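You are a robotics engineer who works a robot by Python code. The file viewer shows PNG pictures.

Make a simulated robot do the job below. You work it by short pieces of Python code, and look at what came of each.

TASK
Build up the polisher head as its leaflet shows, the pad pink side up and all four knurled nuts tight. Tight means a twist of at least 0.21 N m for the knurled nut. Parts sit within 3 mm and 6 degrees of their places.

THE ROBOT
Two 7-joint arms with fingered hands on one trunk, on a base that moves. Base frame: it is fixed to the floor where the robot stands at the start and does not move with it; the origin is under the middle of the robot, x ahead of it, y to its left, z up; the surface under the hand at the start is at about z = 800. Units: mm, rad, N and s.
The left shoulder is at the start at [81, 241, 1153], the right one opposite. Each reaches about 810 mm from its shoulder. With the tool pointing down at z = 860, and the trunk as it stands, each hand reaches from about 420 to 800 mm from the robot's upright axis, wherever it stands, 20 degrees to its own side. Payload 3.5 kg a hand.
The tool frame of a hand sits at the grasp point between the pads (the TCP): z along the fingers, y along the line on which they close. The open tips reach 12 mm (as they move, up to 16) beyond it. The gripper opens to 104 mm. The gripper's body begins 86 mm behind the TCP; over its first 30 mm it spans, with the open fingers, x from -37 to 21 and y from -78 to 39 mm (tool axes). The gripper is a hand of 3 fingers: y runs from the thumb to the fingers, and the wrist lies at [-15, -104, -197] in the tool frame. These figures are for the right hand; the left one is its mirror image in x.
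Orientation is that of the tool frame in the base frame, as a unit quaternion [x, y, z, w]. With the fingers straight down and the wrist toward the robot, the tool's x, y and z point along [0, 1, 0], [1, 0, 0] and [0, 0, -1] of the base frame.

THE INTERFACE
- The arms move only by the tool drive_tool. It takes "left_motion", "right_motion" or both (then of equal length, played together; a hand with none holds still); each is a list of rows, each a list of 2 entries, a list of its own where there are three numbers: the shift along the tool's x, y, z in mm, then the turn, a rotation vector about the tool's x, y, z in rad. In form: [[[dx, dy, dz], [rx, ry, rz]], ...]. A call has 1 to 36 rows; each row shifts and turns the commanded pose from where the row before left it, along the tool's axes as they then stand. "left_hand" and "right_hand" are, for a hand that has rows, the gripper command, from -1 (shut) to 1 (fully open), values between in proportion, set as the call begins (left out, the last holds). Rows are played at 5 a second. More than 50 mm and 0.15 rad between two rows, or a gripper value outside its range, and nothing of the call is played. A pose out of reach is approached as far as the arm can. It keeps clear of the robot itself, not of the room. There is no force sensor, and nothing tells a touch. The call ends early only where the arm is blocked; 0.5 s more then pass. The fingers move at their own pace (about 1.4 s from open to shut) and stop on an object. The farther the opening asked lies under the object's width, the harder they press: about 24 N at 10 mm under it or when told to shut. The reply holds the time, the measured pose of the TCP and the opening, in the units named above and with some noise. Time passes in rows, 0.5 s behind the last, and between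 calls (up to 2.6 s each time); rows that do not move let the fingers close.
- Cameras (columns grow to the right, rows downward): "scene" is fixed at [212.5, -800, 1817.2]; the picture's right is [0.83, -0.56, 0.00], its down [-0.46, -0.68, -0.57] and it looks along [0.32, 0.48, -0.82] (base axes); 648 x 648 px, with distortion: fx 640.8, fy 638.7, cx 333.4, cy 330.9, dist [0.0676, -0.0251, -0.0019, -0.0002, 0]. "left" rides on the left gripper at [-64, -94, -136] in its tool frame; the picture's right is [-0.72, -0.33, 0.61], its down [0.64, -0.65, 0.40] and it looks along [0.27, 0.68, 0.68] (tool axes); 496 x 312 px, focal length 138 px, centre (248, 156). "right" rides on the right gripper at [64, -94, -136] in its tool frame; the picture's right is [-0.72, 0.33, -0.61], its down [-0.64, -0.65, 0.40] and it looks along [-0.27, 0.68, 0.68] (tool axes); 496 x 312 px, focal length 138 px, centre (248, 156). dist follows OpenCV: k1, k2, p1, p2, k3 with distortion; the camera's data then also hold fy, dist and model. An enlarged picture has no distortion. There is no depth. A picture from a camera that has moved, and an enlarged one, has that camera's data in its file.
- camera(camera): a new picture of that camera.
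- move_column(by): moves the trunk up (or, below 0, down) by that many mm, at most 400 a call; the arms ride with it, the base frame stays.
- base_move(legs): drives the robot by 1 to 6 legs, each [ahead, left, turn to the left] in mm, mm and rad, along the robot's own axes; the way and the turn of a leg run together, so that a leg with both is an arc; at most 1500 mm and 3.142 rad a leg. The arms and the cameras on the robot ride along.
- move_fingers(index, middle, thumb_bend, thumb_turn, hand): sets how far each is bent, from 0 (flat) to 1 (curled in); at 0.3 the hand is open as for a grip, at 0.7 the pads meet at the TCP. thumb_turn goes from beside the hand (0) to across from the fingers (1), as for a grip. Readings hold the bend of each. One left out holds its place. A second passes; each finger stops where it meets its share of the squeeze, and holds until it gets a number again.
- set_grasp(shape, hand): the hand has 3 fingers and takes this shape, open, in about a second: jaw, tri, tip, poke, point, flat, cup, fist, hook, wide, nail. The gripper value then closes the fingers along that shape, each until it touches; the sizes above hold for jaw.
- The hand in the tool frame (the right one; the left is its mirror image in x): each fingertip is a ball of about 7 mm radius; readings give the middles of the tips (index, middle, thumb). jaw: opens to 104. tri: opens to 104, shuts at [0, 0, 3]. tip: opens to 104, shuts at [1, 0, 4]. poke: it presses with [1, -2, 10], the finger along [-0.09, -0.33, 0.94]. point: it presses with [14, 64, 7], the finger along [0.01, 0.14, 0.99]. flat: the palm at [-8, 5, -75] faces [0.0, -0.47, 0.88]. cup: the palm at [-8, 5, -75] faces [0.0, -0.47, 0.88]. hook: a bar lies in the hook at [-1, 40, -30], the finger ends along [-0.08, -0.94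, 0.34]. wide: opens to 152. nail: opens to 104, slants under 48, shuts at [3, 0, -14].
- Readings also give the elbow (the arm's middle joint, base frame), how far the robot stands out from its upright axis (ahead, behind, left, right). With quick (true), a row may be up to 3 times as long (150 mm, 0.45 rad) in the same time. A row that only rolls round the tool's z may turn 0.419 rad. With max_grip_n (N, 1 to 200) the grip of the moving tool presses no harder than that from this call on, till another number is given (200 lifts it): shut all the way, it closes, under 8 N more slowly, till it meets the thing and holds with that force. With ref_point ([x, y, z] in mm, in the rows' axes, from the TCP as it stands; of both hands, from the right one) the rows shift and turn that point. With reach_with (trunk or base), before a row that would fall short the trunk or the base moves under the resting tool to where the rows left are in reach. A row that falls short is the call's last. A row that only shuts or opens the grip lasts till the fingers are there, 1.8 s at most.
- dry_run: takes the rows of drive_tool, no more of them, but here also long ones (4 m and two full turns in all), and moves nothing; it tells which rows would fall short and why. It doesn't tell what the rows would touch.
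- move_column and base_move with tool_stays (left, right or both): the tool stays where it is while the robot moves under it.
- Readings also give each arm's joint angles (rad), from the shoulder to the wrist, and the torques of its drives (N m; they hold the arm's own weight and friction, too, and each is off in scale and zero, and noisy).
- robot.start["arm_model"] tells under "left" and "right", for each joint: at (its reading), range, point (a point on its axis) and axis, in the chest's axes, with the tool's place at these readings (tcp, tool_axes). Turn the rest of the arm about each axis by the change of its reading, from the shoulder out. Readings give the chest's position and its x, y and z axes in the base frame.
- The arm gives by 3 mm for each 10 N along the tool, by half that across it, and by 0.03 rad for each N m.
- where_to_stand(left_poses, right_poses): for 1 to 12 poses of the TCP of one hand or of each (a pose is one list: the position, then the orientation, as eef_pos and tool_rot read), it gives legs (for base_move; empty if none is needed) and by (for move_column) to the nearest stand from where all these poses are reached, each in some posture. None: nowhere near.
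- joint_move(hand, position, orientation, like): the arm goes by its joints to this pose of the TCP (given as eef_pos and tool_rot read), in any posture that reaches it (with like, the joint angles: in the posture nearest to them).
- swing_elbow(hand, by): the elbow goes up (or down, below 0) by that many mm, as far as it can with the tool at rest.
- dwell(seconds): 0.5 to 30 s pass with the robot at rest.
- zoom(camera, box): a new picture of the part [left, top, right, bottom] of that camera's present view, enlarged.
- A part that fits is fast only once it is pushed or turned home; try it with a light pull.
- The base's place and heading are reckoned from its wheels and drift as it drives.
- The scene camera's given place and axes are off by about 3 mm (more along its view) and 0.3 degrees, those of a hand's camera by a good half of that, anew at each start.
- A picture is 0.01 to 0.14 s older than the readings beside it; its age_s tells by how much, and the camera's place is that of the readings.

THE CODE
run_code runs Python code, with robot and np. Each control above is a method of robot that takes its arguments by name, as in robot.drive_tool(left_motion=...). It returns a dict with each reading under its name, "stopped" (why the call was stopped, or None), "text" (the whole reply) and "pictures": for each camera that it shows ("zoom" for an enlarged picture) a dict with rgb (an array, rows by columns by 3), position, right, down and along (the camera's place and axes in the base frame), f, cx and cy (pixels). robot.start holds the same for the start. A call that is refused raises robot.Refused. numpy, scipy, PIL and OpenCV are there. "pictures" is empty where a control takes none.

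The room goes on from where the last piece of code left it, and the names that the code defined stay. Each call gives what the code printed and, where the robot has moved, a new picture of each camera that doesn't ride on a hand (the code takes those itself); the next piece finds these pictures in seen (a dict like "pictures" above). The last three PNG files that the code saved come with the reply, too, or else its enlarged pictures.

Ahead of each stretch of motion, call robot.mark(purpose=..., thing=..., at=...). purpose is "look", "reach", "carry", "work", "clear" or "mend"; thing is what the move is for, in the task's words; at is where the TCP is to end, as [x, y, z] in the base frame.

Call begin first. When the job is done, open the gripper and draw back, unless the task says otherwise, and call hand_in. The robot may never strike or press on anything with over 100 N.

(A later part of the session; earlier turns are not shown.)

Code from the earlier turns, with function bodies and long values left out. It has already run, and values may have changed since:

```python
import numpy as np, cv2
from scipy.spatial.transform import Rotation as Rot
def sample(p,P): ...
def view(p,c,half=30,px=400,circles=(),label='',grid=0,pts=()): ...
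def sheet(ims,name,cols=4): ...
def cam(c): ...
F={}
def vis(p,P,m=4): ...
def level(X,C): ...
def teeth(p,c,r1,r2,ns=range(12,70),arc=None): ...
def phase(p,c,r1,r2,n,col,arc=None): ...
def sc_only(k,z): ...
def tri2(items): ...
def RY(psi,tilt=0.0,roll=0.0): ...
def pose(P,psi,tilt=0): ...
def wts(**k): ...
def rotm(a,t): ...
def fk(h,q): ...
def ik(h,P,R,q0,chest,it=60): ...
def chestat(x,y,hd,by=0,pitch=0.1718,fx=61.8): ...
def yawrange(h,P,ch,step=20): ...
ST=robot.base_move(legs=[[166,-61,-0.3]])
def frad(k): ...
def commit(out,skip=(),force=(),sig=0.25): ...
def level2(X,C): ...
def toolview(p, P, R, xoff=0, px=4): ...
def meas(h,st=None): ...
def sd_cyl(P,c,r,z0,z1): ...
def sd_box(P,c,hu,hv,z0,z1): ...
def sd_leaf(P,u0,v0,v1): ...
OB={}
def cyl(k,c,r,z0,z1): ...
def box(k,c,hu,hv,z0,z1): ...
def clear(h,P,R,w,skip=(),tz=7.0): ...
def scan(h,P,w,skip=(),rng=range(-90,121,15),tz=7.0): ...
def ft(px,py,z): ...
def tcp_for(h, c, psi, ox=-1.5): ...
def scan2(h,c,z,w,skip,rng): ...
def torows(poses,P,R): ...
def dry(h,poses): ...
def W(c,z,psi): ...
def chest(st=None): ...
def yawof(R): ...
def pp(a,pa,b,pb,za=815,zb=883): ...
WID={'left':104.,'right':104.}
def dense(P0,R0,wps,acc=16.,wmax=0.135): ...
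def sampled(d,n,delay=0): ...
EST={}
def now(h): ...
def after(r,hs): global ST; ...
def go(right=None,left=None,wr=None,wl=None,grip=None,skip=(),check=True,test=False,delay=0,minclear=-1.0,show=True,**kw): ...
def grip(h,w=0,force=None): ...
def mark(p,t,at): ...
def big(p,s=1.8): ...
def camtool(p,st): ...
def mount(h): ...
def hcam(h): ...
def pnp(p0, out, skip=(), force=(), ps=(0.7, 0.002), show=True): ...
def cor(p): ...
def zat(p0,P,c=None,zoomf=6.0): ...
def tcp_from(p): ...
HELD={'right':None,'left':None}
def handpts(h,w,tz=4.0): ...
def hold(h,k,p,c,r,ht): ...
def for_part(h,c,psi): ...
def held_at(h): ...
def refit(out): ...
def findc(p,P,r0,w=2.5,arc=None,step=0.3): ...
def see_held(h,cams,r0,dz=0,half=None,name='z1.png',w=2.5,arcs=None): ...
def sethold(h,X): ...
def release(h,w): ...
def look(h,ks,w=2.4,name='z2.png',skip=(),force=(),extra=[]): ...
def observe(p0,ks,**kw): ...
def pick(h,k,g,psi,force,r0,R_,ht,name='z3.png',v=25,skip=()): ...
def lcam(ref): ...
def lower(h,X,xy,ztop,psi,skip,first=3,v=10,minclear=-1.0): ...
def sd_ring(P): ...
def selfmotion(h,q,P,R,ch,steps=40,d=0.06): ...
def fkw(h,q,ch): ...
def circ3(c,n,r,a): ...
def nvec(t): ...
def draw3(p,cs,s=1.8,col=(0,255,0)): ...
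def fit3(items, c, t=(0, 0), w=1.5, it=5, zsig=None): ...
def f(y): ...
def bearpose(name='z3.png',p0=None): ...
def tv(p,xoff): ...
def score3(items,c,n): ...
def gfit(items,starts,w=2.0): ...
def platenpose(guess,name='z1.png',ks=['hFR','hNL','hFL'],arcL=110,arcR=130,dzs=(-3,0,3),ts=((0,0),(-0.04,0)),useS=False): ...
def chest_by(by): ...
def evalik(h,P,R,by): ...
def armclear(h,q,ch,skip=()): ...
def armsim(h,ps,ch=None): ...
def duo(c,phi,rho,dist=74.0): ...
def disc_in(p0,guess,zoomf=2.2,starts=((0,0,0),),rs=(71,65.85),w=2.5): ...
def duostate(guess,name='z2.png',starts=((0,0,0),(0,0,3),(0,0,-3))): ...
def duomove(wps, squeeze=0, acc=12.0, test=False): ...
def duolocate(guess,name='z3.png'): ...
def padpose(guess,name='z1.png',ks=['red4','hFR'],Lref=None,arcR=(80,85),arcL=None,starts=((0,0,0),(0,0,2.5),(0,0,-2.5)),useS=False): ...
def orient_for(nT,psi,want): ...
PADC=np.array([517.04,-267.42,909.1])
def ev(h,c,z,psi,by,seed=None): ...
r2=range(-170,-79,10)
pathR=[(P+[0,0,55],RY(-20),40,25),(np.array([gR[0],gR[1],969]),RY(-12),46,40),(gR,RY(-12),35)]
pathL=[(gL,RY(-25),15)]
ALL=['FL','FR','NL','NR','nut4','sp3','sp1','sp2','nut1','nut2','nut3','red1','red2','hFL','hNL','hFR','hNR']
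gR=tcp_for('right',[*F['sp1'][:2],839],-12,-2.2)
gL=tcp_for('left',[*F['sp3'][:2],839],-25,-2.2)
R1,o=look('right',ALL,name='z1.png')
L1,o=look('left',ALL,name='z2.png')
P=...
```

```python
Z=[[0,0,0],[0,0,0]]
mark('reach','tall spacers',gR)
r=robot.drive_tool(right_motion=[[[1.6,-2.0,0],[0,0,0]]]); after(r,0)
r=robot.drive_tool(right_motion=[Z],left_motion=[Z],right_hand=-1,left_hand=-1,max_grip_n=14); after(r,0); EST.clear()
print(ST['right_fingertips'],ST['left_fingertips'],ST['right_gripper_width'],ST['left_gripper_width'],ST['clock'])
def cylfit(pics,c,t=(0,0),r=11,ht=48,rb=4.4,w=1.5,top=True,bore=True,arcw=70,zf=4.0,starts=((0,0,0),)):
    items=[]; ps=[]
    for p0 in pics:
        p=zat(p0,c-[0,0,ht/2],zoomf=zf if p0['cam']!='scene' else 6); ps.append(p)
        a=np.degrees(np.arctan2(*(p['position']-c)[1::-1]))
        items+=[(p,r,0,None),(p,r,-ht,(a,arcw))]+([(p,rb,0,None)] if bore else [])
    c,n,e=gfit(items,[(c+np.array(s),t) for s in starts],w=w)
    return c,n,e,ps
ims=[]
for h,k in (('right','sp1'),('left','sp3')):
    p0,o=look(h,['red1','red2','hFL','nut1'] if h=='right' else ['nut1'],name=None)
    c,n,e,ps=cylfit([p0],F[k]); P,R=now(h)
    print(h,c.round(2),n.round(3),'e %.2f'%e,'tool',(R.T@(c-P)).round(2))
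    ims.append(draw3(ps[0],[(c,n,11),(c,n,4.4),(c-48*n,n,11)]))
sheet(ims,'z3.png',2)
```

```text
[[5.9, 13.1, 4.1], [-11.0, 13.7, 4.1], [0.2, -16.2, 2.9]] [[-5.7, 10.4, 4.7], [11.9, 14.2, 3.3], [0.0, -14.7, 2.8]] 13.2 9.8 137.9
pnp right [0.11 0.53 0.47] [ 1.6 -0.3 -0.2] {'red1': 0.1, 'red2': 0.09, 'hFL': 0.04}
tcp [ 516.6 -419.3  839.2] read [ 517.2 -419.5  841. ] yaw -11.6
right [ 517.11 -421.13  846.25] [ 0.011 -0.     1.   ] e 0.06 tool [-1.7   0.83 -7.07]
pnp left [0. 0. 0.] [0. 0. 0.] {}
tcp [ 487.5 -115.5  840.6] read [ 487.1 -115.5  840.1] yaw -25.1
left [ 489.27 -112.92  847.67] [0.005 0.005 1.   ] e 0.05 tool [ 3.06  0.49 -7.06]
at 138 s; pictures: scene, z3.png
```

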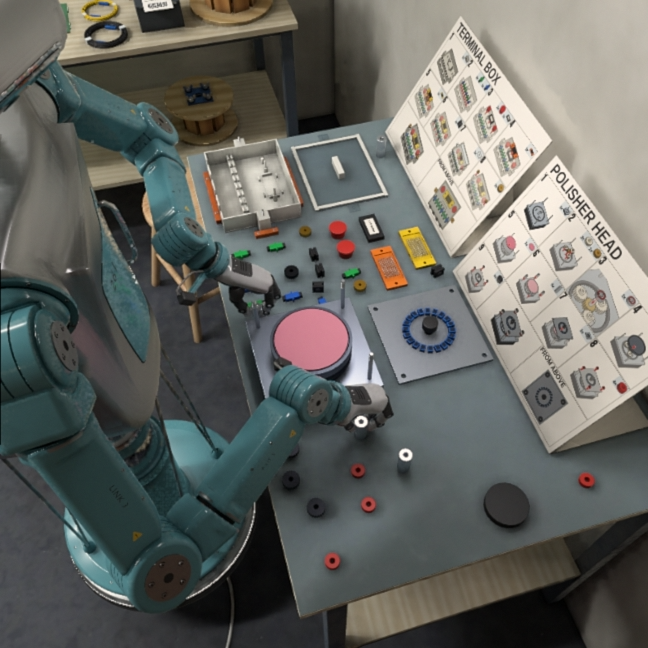

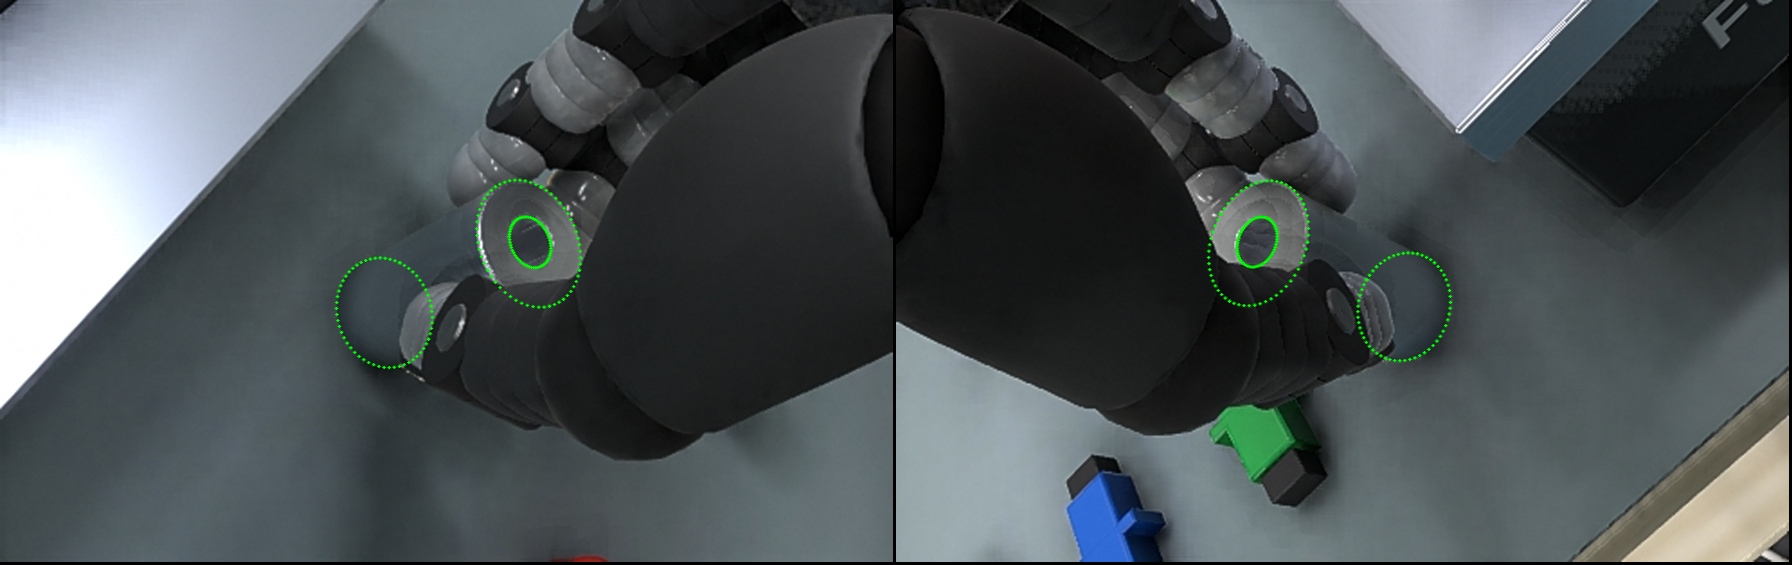

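```python
HELD['right']=dict(k='sp1',c=np.array([-1.7,0.83,-7.07]),r=11,h=48); HELD['left']=dict(k='sp3',c=np.array([3.06,0.49,-7.06]),r=11,h=48)
OB.pop('sp1'); OB.pop('sp3'); WID['right']=22; WID['left']=22
def carry_path(h,post,psi0,psi1,ztop,zup,over=10,f=0.45):
    c0=held_at(h); c1=np.array([post[0],post[1],ztop])
    return [for_part(h,c0+[0,0,14],psi0)+(14,6),for_part(h,[c0[0],c0[1],zup],psi0+(psi1-psi0)*f)+(40,30),for_part(h,c1+[0,0,over],psi1)+(30,8),for_part(h,c1,psi1)+(8,)]
pR=carry_path('right',F['FR'],-12,25,996,985); pL=carry_path('left',F['NL'],-25,-130,996,985,f=0.35)
go(right=pR,left=pL,test=True)
```

```text
right rows 18 clear 5.0 FR @17
left rows 18 clear 4.9 NL @17
every row is in reach
left fingertips at the last pose, as now bent (base frame): [[451.0, -170.0, 982.0], [463.0, -184.0, 983.0], [472.0, -154.0, 984.0]]
right fingertips at the last pose, as now bent (base frame): [[577.0, -353.0, 985.0], [584.0, -369.0, 985.0], [553.0, -371.0, 986.0]]
at 138 s; pictures: scene
```

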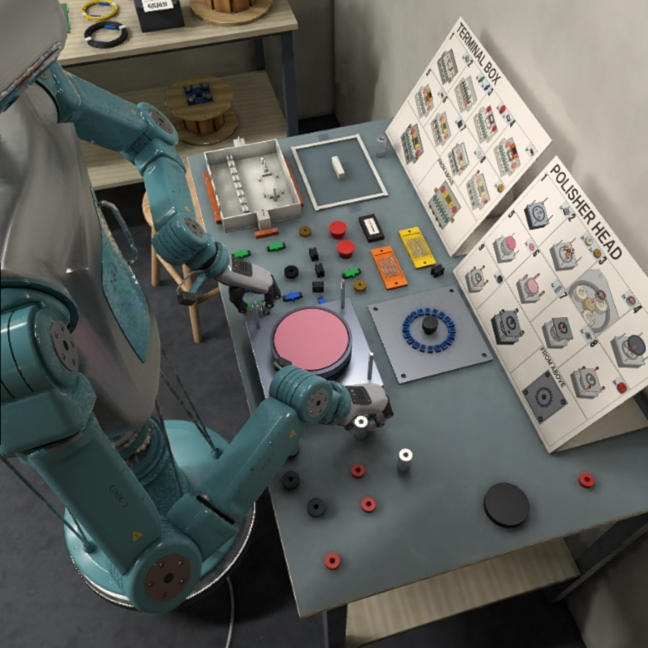

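```python
mark('carry','tall spacers',pR[-1][0])
go(right=pR,left=pL)
ALL=['FL','FR','NL','NR','nut4','sp2','nut1','nut2','nut3','red1','red2','hFL','hNL','hFR','hNR']
R1,o=look('right',[k for k in ALL if k!='FR'],name='z1.png'); L1,o=look('left',[k for k in ALL if k!='NL'],name='z2.png')
S1=cam('scene'); ims=[]
for h in ('right','left'):
    c=held_at(h)
    for p0,zf in ((R1,4 if h=='right' else 5),(L1,4 if h=='left' else 5),(S1,6)):
        try:
            p=zat(p0,c-[0,0,30],zoomf=zf); ims.append(draw3(p,[(c,np.array([0,0,1.]),11),(c-[0,0,48],np.array([0,0,1.]),11)],s=1.3 if p['cam']!='scene' else 0.63))
        except Exception as e: print(h,p0['cam'],e)
sheet(ims,'z3.png',3)
```

```text
right rows 18 clear 5.0 FR @17
left rows 18 clear 4.9 NL @17
right at [ 568.8 -364.7  988.8] err [ 0.1  1.8 -0.1] [-0.47 -0.11 -0.19] w 12.2 stopped None
left at [ 463.7 -163.8  987.3] err [ 0.8  1.3 -1.6] [-0.1   0.4   0.01] w 10.0 stopped None
pnp right [-0.56 -0.18  0.03] [-1.2  1.1 -0.5] {'FL': 0.05, 'NR': 0.03, 'nut4': 0.07, 'sp2': 0.08, 'nut1': 0.07, 'red1': 0.06, 'hFL': 0.04, 'hNL': 0.04, 'hNR': 0.09}
tcp [ 568.7 -363.7  989. ] read [ 568.8 -364.7  988.8] yaw 24.8
pnp left [0.92 0.03 0.43] [ 0.3  0.2 -1.5] {'FL': 0.13, 'FR': 1.02, 'hFR': 0.03, 'hNR': 0.17}
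tcp [ 465.1 -164.4  987.6] read [ 463.7 -163.8  987.3] yaw -129.9
at 142 s; pictures: scene, z1.png, z2.png, z3.png
```

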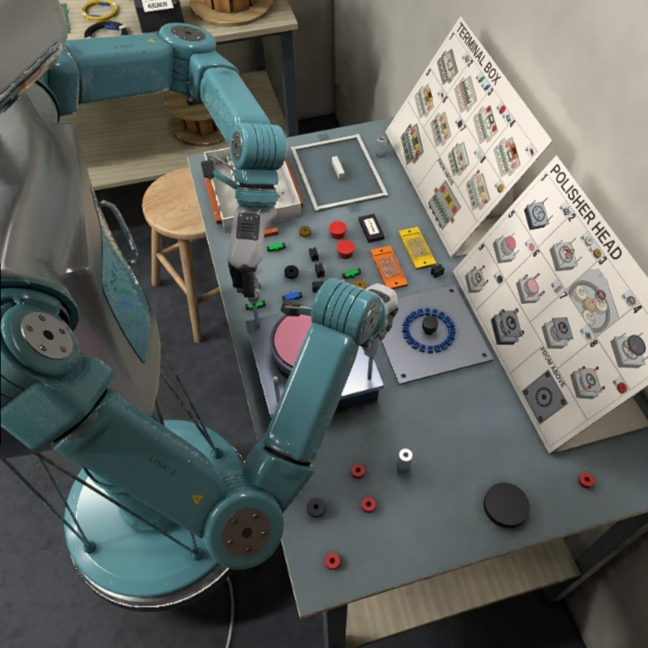

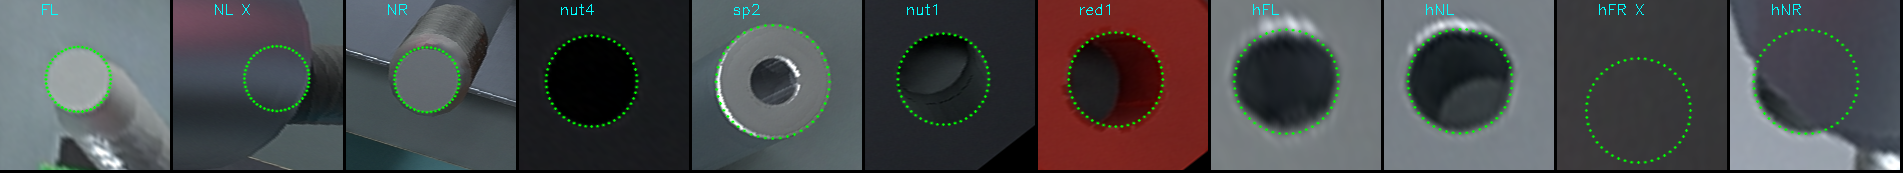

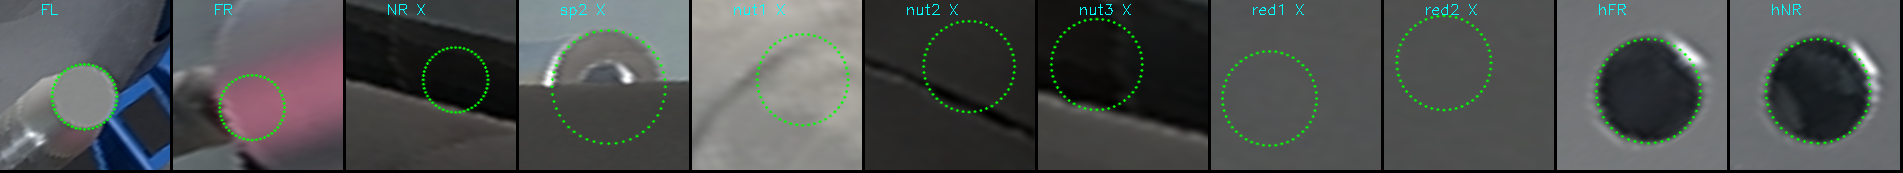

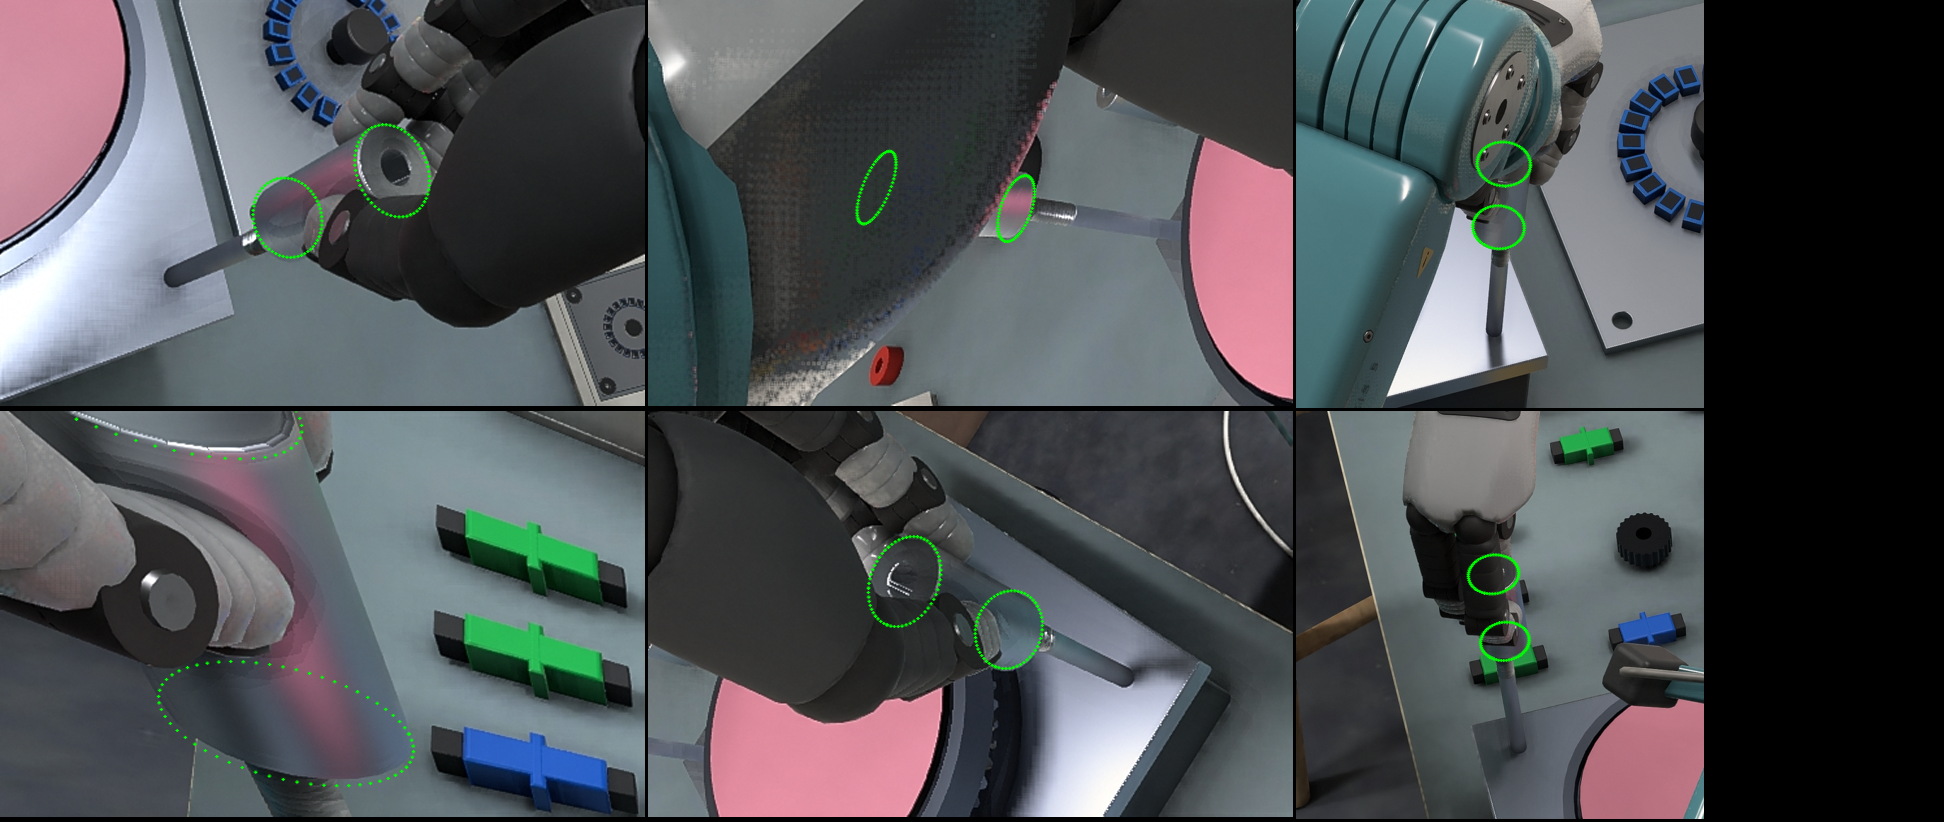

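```python
for k,v in o.items(): print(k,type(v),[type(x) for x in v],v[1:])
def strip(p0,c,z0,z1,half=16,res=0.1,zf=6):
    # picture resampled in the upright plane through c that faces the camera
    p=zat(p0,np.array([c[0],c[1],(z0+z1)/2]),zoomf=zf)
    a=(p['position']-c)[:2]; a/=np.linalg.norm(a); t=np.array([-a[1],a[0],0])
    s=np.arange(-half,half+1e-6,res); z=np.arange(z1,z0,-res)
    Q=np.array([c[0],c[1],0])+s[None,:,None]*t+z[:,None,None]*np.array([0,0,1.])
    return sample(p,Q.reshape(-1,3)).reshape(len(z),len(s),3),s,z,t,p
ims=[]
for p0,k in ((R1,'FR'),(S1,'FR'),(L1,'FR'),(L1,'NL'),(S1,'NL'),(R1,'NL')):
    I,s,z,t,p=strip(p0,F[k],880,985,zf=4 if p0['cam']!='scene' else 6)
    I=np.clip(I,0,255).astype(np.uint8).copy()
    for x in (-11,-3.7,3.7,11): I[::12,int(round((x+16)/0.1))]=(0,255,0)
    ims.append(I); print(p0['cam'],k,t.round(2))
sheet(ims,'z3.png',6)
```

```text
Traceback (most recent call last):
  File "code104", line 1, in <module>
    for k,v in o.items(): print(k,type(v),[type(x) for x in v],v[1:])
               ^^^^^^^
AttributeError: 'list' object has no attribute 'items'
at 142 s; pictures: none, as the robot has not moved
```

```python
print([[x if not isinstance(x,dict) else 'pic' for x in v] for v in o][:3])
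def strip(p0,c,z0,z1,half=16,res=0.1,zf=6):
    # picture resampled in the upright plane through c that faces the camera
    p=zat(p0,np.array([c[0],c[1],(z0+z1)/2]),zoomf=zf)
    a=(p['position']-c)[:2]; a/=np.linalg.norm(a); t=np.array([-a[1],a[0],0])
    s=np.arange(-half,half+1e-6,res); z=np.arange(z1,z0,-res)
    Q=np.array([c[0],c[1],0])+s[None,:,None]*t+z[:,None,None]*np.array([0,0,1.])
    return sample(p,Q.reshape(-1,3)).reshape(len(z),len(s),3),s,z,t,p
ims=[]
for p0,k in ((R1,'FR'),(S1,'FR'),(L1,'FR'),(L1,'NL'),(S1,'NL'),(R1,'NL')):
    I,s,z,t,p=strip(p0,F[k],880,985,zf=4 if p0['cam']!='scene' else 6)
    I=np.clip(I,0,255).astype(np.uint8).copy()
    for x in (-11,-3.7,3.7,11): I[::12,int(round((x+16)/0.1))]=(0,255,0)
    ims.append(I); print(p0['cam'],k,t.round(2))
sheet(ims,'z3.png',6)
```

```text
[['FL', 'pic', array([ 616.62769781, -214.8351497 ,  943.07142905]), np.True_], ['FR', 'pic', array([ 568.08079444, -367.11559674,  943.042609  ]), np.True_], ['NR', 'pic', array([ 417.94232126, -322.49916281,  943.07664372]), False]]
right FR [-0.2  -0.98  0.  ]
scene FR [ 0.77 -0.64  0.  ]
left FR [-0.96 -0.28  0.  ]
left NL [-0.99  0.12  0.  ]
scene NL [ 0.93 -0.37  0.  ]
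right NL [ 1.   -0.04  0.  ]
at 142 s; pictures: z3.png
```

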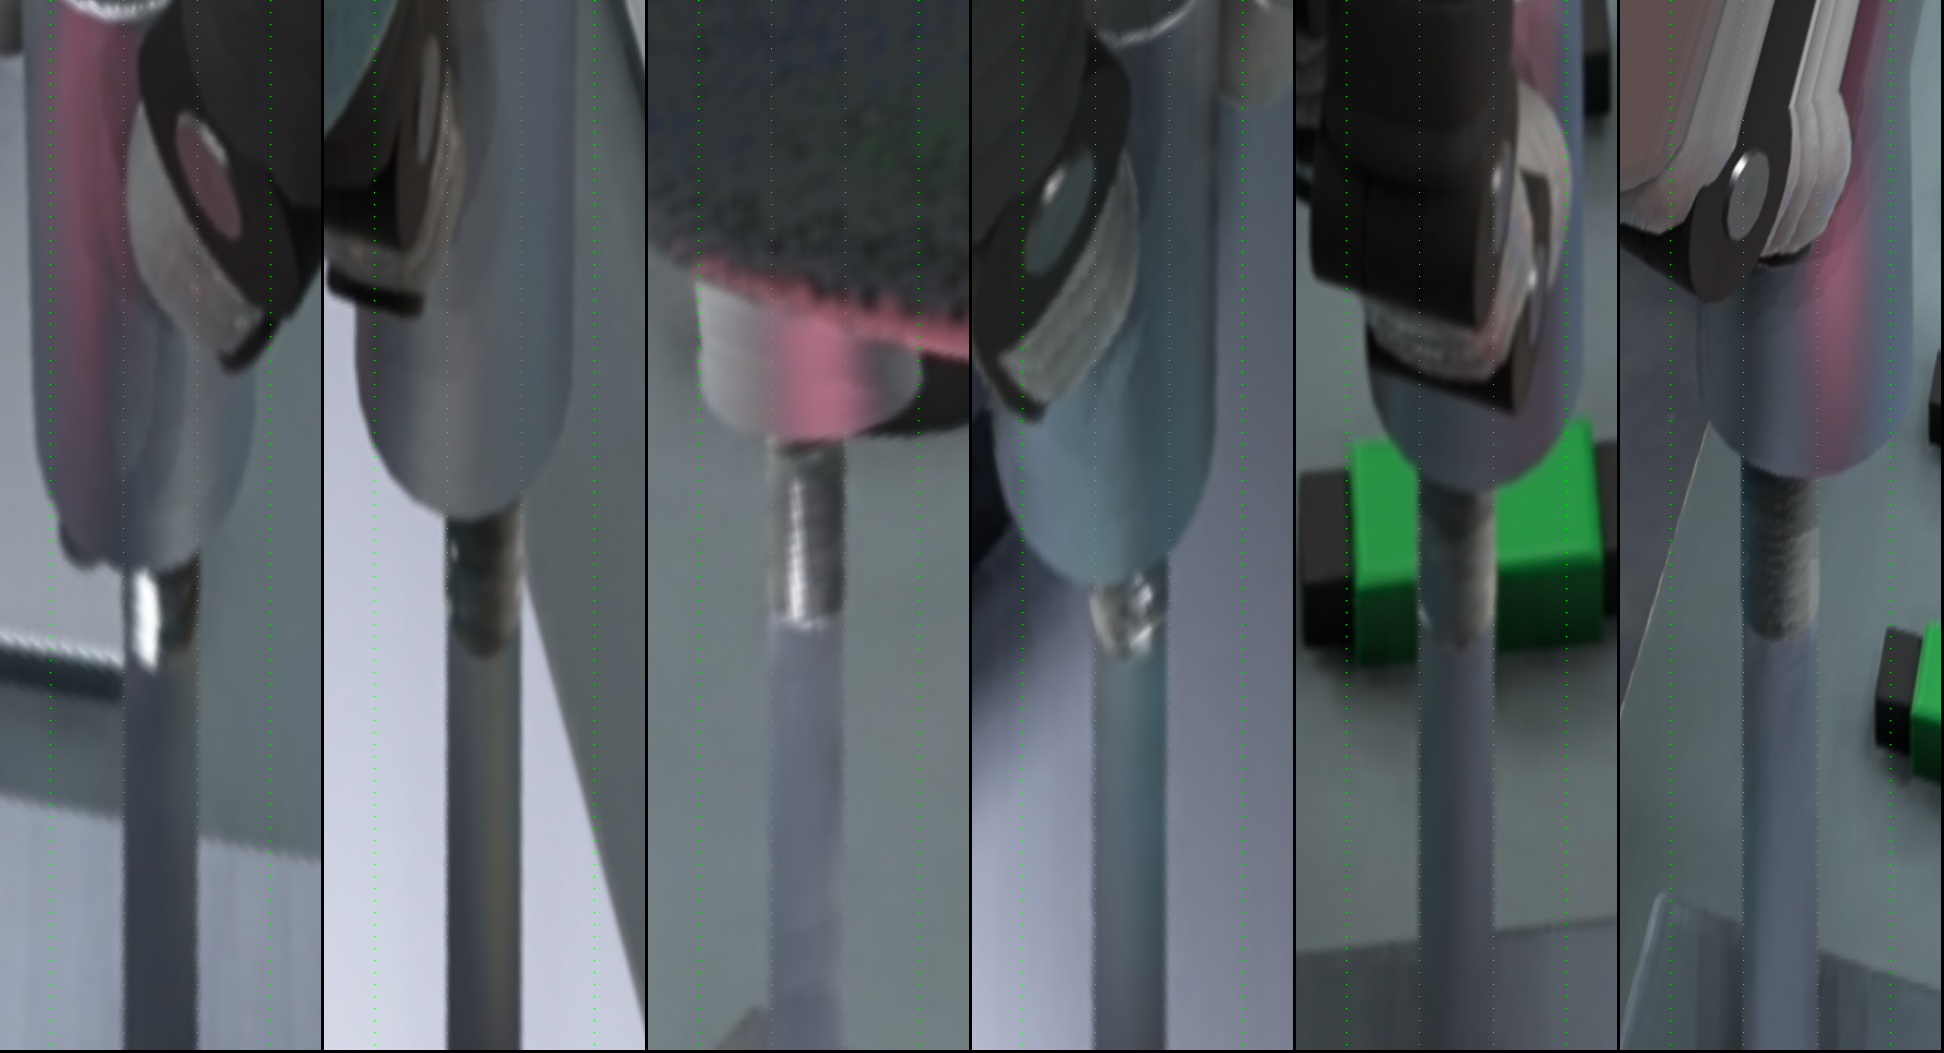

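```python
F['padc']=PADC.copy()
def look2(h,ks,name=None,pad=True,skip=(),w=2.4):
    p=hcam(h); o,i=observe(p,ks,w=w)
    if pad:
        try:
            q=zat(p,F['padc'],zoomf=1.6); c,r,e=findc(q,F['padc'],63,2.5)
            if e<0.15 and abs(r-63)<0.5: o.append(['padc',q,c,True])
            i.append(view(q,F['padc'],70,170,circles=[(c,63)],label='pad %.1f %.2f'%(r,e)))
        except Exception as ex: print('pad',ex)
    pnp(p,o,skip); EST[h]=tcp_from(p); print(h,'tcp',EST[h][0].round(1),'read',meas(h)[0],'yaw %.1f'%yawof(EST[h][1]))
    if name: sheet(i,name,11)
    return p
def az(p,c): return np.degrees(np.arctan2(*(p['position']-c)[1::-1]))
def spfit(h,own,others,post,guess=None,r=11,ht=48,rb=4.4,name='z3.png',arcw=75,w=1.2):
    c=held_at(h) if guess is None else guess
    p=zat(own,c-[0,0,ht/2],zoomf=4); items=[(p,r,0,None),(p,rb,0,None),(p,r,-ht,(az(p,c),arcw))]
    for q0 in others:
        q=zat(q0,c-[0,0,ht],zoomf=6 if q0['cam']=='scene' else 4); items.append((q,r,-ht,(az(q,c),arcw)))
    c,n,e=gfit(items,[(c,(0,0)),(c,(0.02,0)),(c,(-0.02,0)),(c,(0,0.02)),(c,(0,-0.02))],w=w); b=c-ht*n
    print(h,'top',c.round(2),'n',n.round(3),'e %.2f'%e,'bottom-post',(b-F[post]).round(2)); ims=[]
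    for q0 in [own]+others:
        I,s,z,t,q=strip(q0,F[post],b[2]-32,b[2]+18,zf=6 if q0['cam']=='scene' else 4); I=np.clip(I,0,255).astype(np.uint8).copy()
        for x in (-3.7,3.7): I[::12,int(round((x+16)/0.1))]=(0,255,255)
        C=circ3(b,n,r,np.radians(az(q,b)+np.arange(-90,91,10))); D=C-q['position']; nn=np.array([t[1],-t[0],0]); X=q['position']+D*(((F[post]-q['position'])@nn)/(D@nn))[:,None]
        for x in X: cv2.circle(I,(int(round(((x-F[post])@t+16)/0.1)),int(round((z[0]-x[2])/0.1))),1,(0,255,0),-1)
        ims.append(I)
    return c,n,b,ims
L1=look2('left',['FL','hFR','hNR','hFL','hNL'],name='z2.png'); R1=look2('right',[k for k in ALL if k not in('FR','NL')],name='z1.png')
cR,nR,bR,i1=spfit('right',R1,[S1,L1],'FR'); cL,nL,bL,i2=spfit('left',L1,[S1,R1],'NL')
sheet(i1+i2,'z3.png',6)
```

```text
pnp left [ 0.91 -0.05  0.42] [ 0.2  0.5 -1.2] {'FL': 0.13, 'hFR': 0.04, 'hNR': 0.16, 'padc': 0.12}
left tcp [ 465.1 -164.4  987.5] read [ 463.7 -163.8  987.3] yaw -129.9
pnp right [-0.58 -0.23  0.  ] [-1.1  1.1 -0.4] {'FL': 0.07, 'NR': 0.06, 'nut4': 0.06, 'sp2': 0.07, 'nut1': 0.07, 'red1': 0.06, 'hFL': 0.05, 'hNL': 0.05, 'hNR': 0.08, 'padc': 0.11}
right tcp [ 568.7 -363.7  989. ] read [ 568.8 -364.7  988.8] yaw 24.8
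right top [ 570.92 -364.69  996.25] n [0.032 0.02  0.999] e 0.05 bottom-post [-0.84  2.03  5.24]
left top [ 467.31 -166.35  995.22] n [-0.006 -0.008  1.   ] e 0.08 bottom-post [2.65 1.5  4.13]
at 142 s; pictures: z2.png, z1.png, z3.png
```

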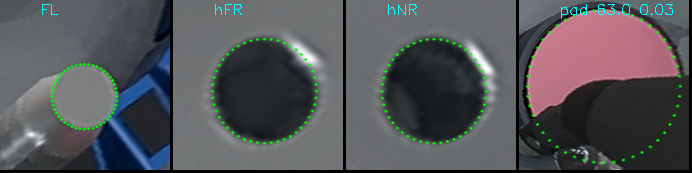

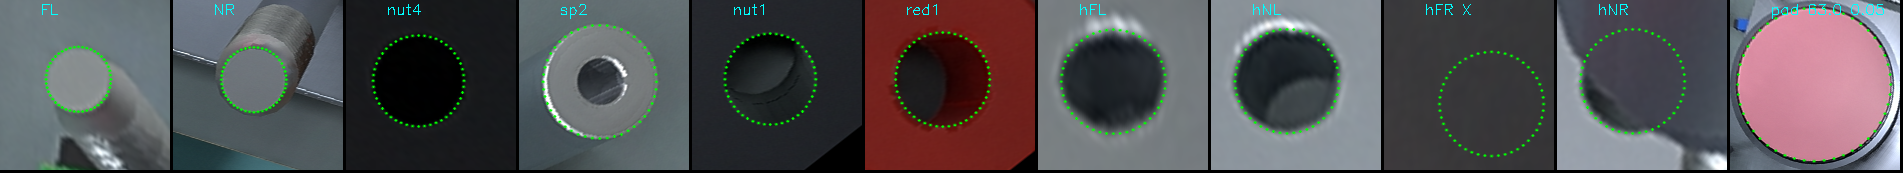

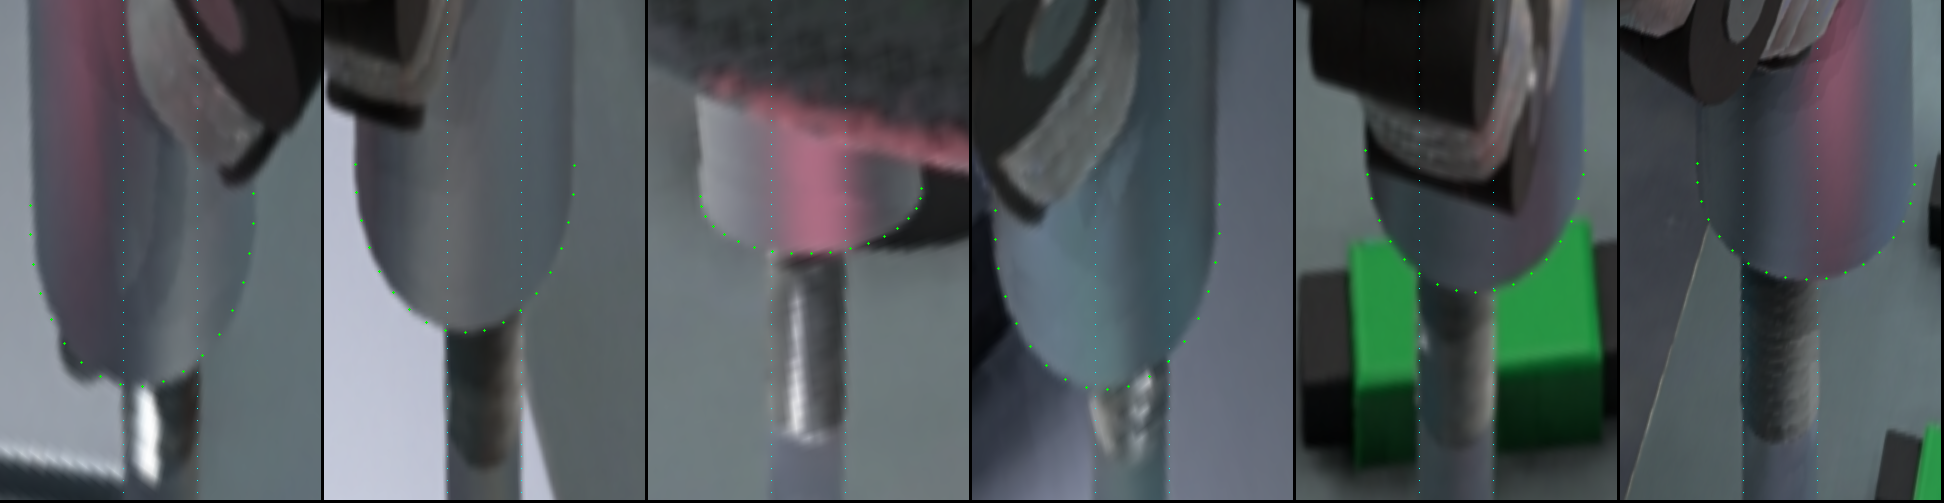

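```python
def fixpose(h,b,n,target,gain=1.0):
    # hand pose that stands the held part upright with its bottom centre b at target
    P,R=now(h); ax=np.cross(n,[0,0,1.]); Q=Rot.from_rotvec(ax).as_matrix() if np.linalg.norm(ax)>0.008 else np.eye(3)
    t=np.array(target,float); t[:2]=b[:2]+gain*(t[:2]-b[:2])
    return t+Q@(P-b),Q@R
def step(**kw):
    # kw: hand=list of (P,R); played as they are, one row each
    a={}; n=max(len(v) for v in kw.values())
    for h,ps in kw.items():
        ps=list(ps)+[ps[-1]]*(n-len(ps)); a[h+'_motion']=torows(ps,*now(h))
    r=robot.drive_tool(**a); after(r,0)
    for h,ps in kw.items():
        EST.pop(h,None); print(h,'at',meas(h)[0],'err',(meas(h)[0]-ps[-1][0]).round(1),r['stopped'])
sethold('right',cR); sethold('left',cL)
tR=fixpose('right',bR,nR,F['FR']+[0,0,2.3],0.85); tL=fixpose('left',bL,nL,F['NL']+[0,0,2.3],0.85)
mark('carry','tall spacers',tR[0])
step(right=[tR],left=[tL])
def both_meas(pR,pL,ksR,ksL):
    global R1,L1,S1,cR,nR,bR,cL,nL,bL
    L1=look2('left',ksL); R1=look2('right',ksR); S1=cam('scene')
    cR,nR,bR,i1=spfit('right',R1,[S1,L1],pR); cL,nL,bL,i2=spfit('left',L1,[S1,R1],pL); sheet(i1+i2,'z3.png',6)
    sethold('right',cR); sethold('left',cL)
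both_meas('FR','NL',[k for k in ALL if k not in('FR','NL')],['FL','hFR','hNR','hFL','hNL'])
```

```text
right at [ 567.1 -366.5  986. ] err [-1.  -0.2 -0. ] None
left at [ 461.4 -164.9  985.9] err [-1.7  0.5  0.2] None
pnp left [0.55 0.11 0.18] [-1.  -0.7 -1.4] {'FL': 0.09, 'hFR': 0.03, 'hNR': 0.03, 'padc': 0.12}
left tcp [ 463.4 -165.3  986.5] read [ 461.4 -164.9  985.9] yaw -129.9
pnp right [-0.62 -0.64 -0.89] [-0.3 -0.6  0.5] {'FL': 0.13, 'NR': 0.09, 'nut4': 0.02, 'sp2': 0.13, 'hFL': 0.06, 'hNL': 0.1, 'hNR': 0.09, 'padc': 0.24}
right tcp [ 568.3 -367.   986.8] read [ 567.1 -366.5  986. ] yaw 24.8
right top [ 570.18 -368.09  994.25] n [0.002 0.005 1.   ] e 0.05 bottom-post [-0.14 -0.66  3.21]
left top [ 465.59 -167.61  993.81] n [-0.01 -0.01  1.  ] e 0.06 bottom-post [1.09 0.31 2.73]
at 143 s; pictures: scene, z3.png
```

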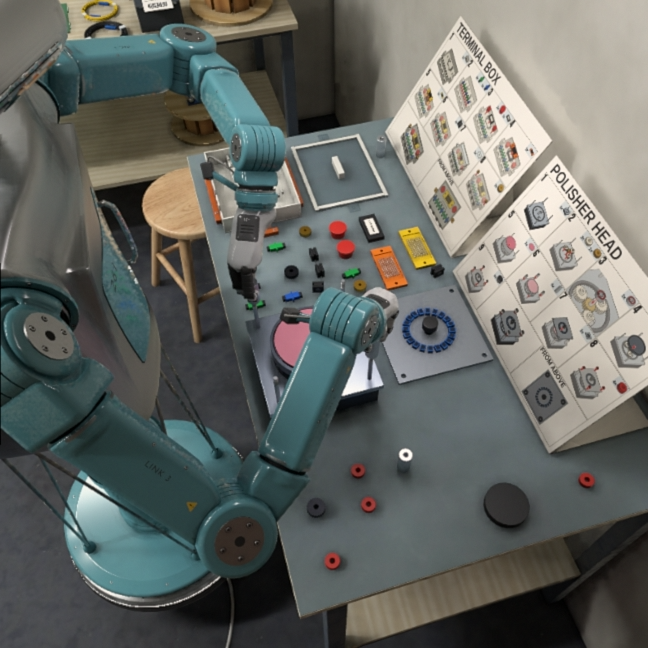

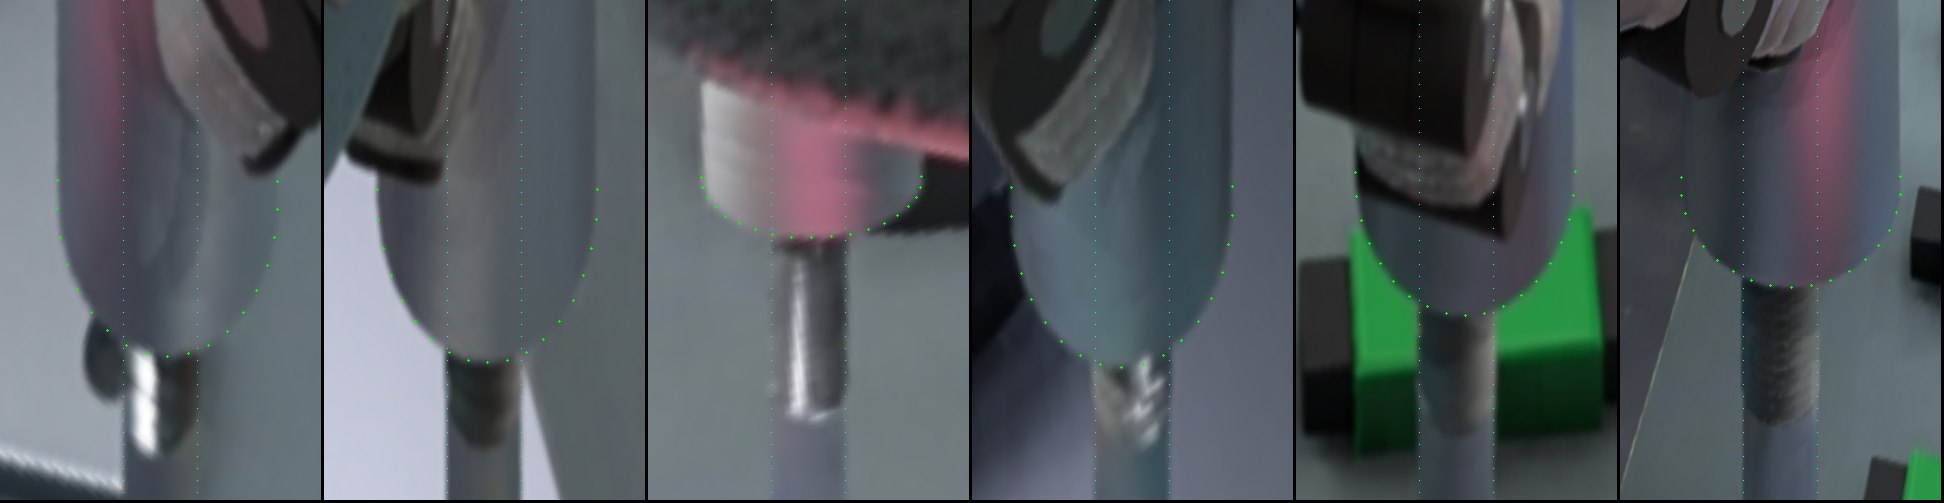

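```python
def enter(h,b,n,post,gain=0.9,zs=(1.0,-1.5,-4.5,-9)):
    return [fixpose(h,b,n,F[post]+[0,0,z],gain) for z in zs]
mark('carry','tall spacers',tR[0]-[0,0,85])
c0R,c0L=HELD['right']['c'].copy(),HELD['left']['c'].copy()
step(right=enter('right',bR,nR,'FR'),left=enter('left',bL,nL,'NL'))
both_meas('FR','NL',[k for k in ALL if k not in('FR','NL')],['FL','hFR','hNR','hFL','hNL'])
print('slip',(HELD['right']['c']-c0R).round(2),(HELD['left']['c']-c0L).round(2))
```

```text
right at [ 566.6 -365.8  975.1] err [-1.8  0.6  0.5] None
left at [ 460.4 -166.1  973.4] err [-2.4 -0.9 -1.4] None
pnp left [ 0.77  0.05 -0.05] [ 0.4 -0.2 -1.3] {'FL': 0.1, 'hFR': 0.13, 'hNR': 0.1, 'padc': 0.08}
left tcp [ 461.5 -164.9  974.9] read [ 460.4 -166.1  973.4] yaw -129.9
pnp right [-0.36 -1.05  0.41] [ 0.2  0.5 -0.3] {'FL': 0.05, 'NR': 0.05, 'nut4': 0.04, 'sp2': 0.01, 'hFL': 0.03, 'hNL': 0.05, 'padc': 0.12}
right tcp [ 566.7 -365.   974.3] read [ 566.6 -365.8  975.1] yaw 24.7
right top [ 567.13 -365.78  982.03] n [-0.057  0.042  0.997] e 0.06 bottom-post [-0.34 -0.13 -8.89]
left top [ 463.82 -168.12  981.09] n [-0.009 -0.008  1.   ] e 0.07 bottom-post [ -0.7   -0.29 -10.  ]
slip [ 0.91 -1.17 -0.3 ] [0.71 0.68 1.1 ]
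at 145 s; pictures: scene, z3.png
```

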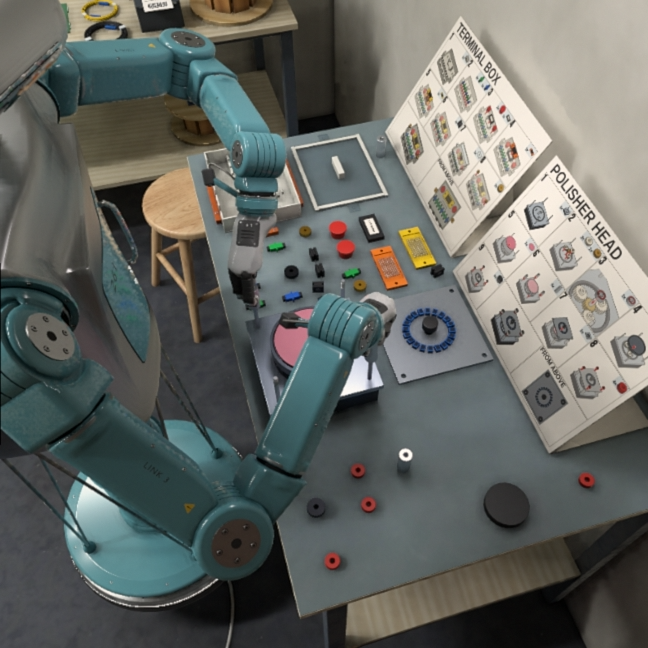

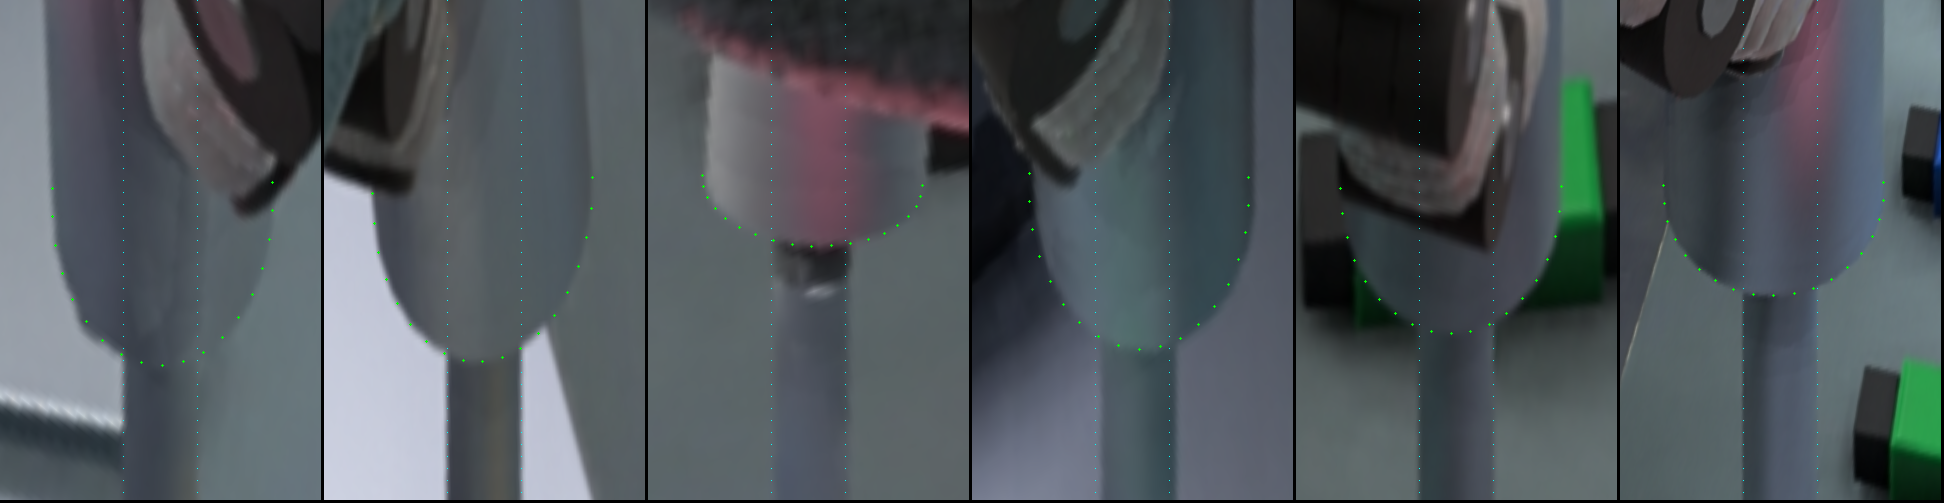

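```python
def down(h,c,n,post,ztop,gp=11,v=14,gain=0.85):
    P,R=now(h); g=c-gp*n; d=np.array([*(gain*(F[post]-g)[:2]),0]); dz=ztop-c[2]
    return [(P+d+[0,0,-4],R,6,0),(P+d+[0,0,dz+5],R,v,0),(P+d+[0,0,dz],R,5)]
dR=down('right',cR,nR,'FR',912.8); dL=down('left',cL,nL,'NL',912.8)
mark('carry','tall spacers',dR[-1][0])
go(right=dR,left=dL,skip=['FR','NL','base'])
mark('clear','tall spacers',dR[-1][0])
r=robot.drive_tool(right_motion=[Z],left_motion=[Z],right_hand=-1+2*44/152,left_hand=-1+2*44/104); after(r,0)
HELD['right']=HELD['left']=None; WID['right']=WID['left']=44
cyl('sFR',F['FR'],11,864,912.1); cyl('sNL',F['NL'],11,864,912.1)
L1=look2('left',['FL','FR','NL','NR','hFR','hNR','hFL','hNL']); R1=look2('right',ALL); ims=[]
for p0,k in ((R1,'FR'),(L1,'NL')):
    c,n,e,ps=cylfit([p0],np.array([*F[k][:2],912.1])); print(k,(c-F[k])[:2].round(2),c[2].round(2),n.round(3),'e %.2f'%e); ims.append(draw3(ps[0],[(c,n,11),(c-48*n,n,11)]))
sheet(ims,'z3.png',2); print(ST['right_gripper_width'],ST['left_gripper_width'])
```

```text
right rows 7 clear 30.0 platen @5
left rows 7 clear 21.0 platen @6
right at [ 569.  -365.9  905.2] err [0.3 0.3 0.1] [-0.02 -0.04  0.02] w 11.8 stopped None
left at [ 459.8 -166.3  905.8] err [-2.6 -1.9 -0.8] [-0.03 -0.08  0.02] w 10.0 stopped None
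pnp left [1.25 1.49 0.15] [-1.4 -0.1 -1. ] {'FL': 0.27, 'hFR': 0.06, 'padc': 0.07}
left tcp [ 461.9 -165.9  904.7] read [ 459.9 -164.9  904.3] yaw -129.8
pnp right [-0.29 -0.74  0.22] [ 0.1  0.3 -0.6] {'FL': 0.07, 'nut4': 0.02, 'sp2': 0.03, 'hFL': 0.01, 'hNL': 0.02, 'padc': 0.1}
right tcp [ 568.3 -366.4  903.7] read [ 567.7 -366.9  902.9] yaw 24.7
FR [-0.62 -0.15] 913.09 [-0.001  0.003  1.   ] e 0.06
NL [-0.72 -2.08] 911.07 [-0.    -0.009  1.   ] e 0.07
43.3 44.8
at 148 s; pictures: scene, z3.png
```

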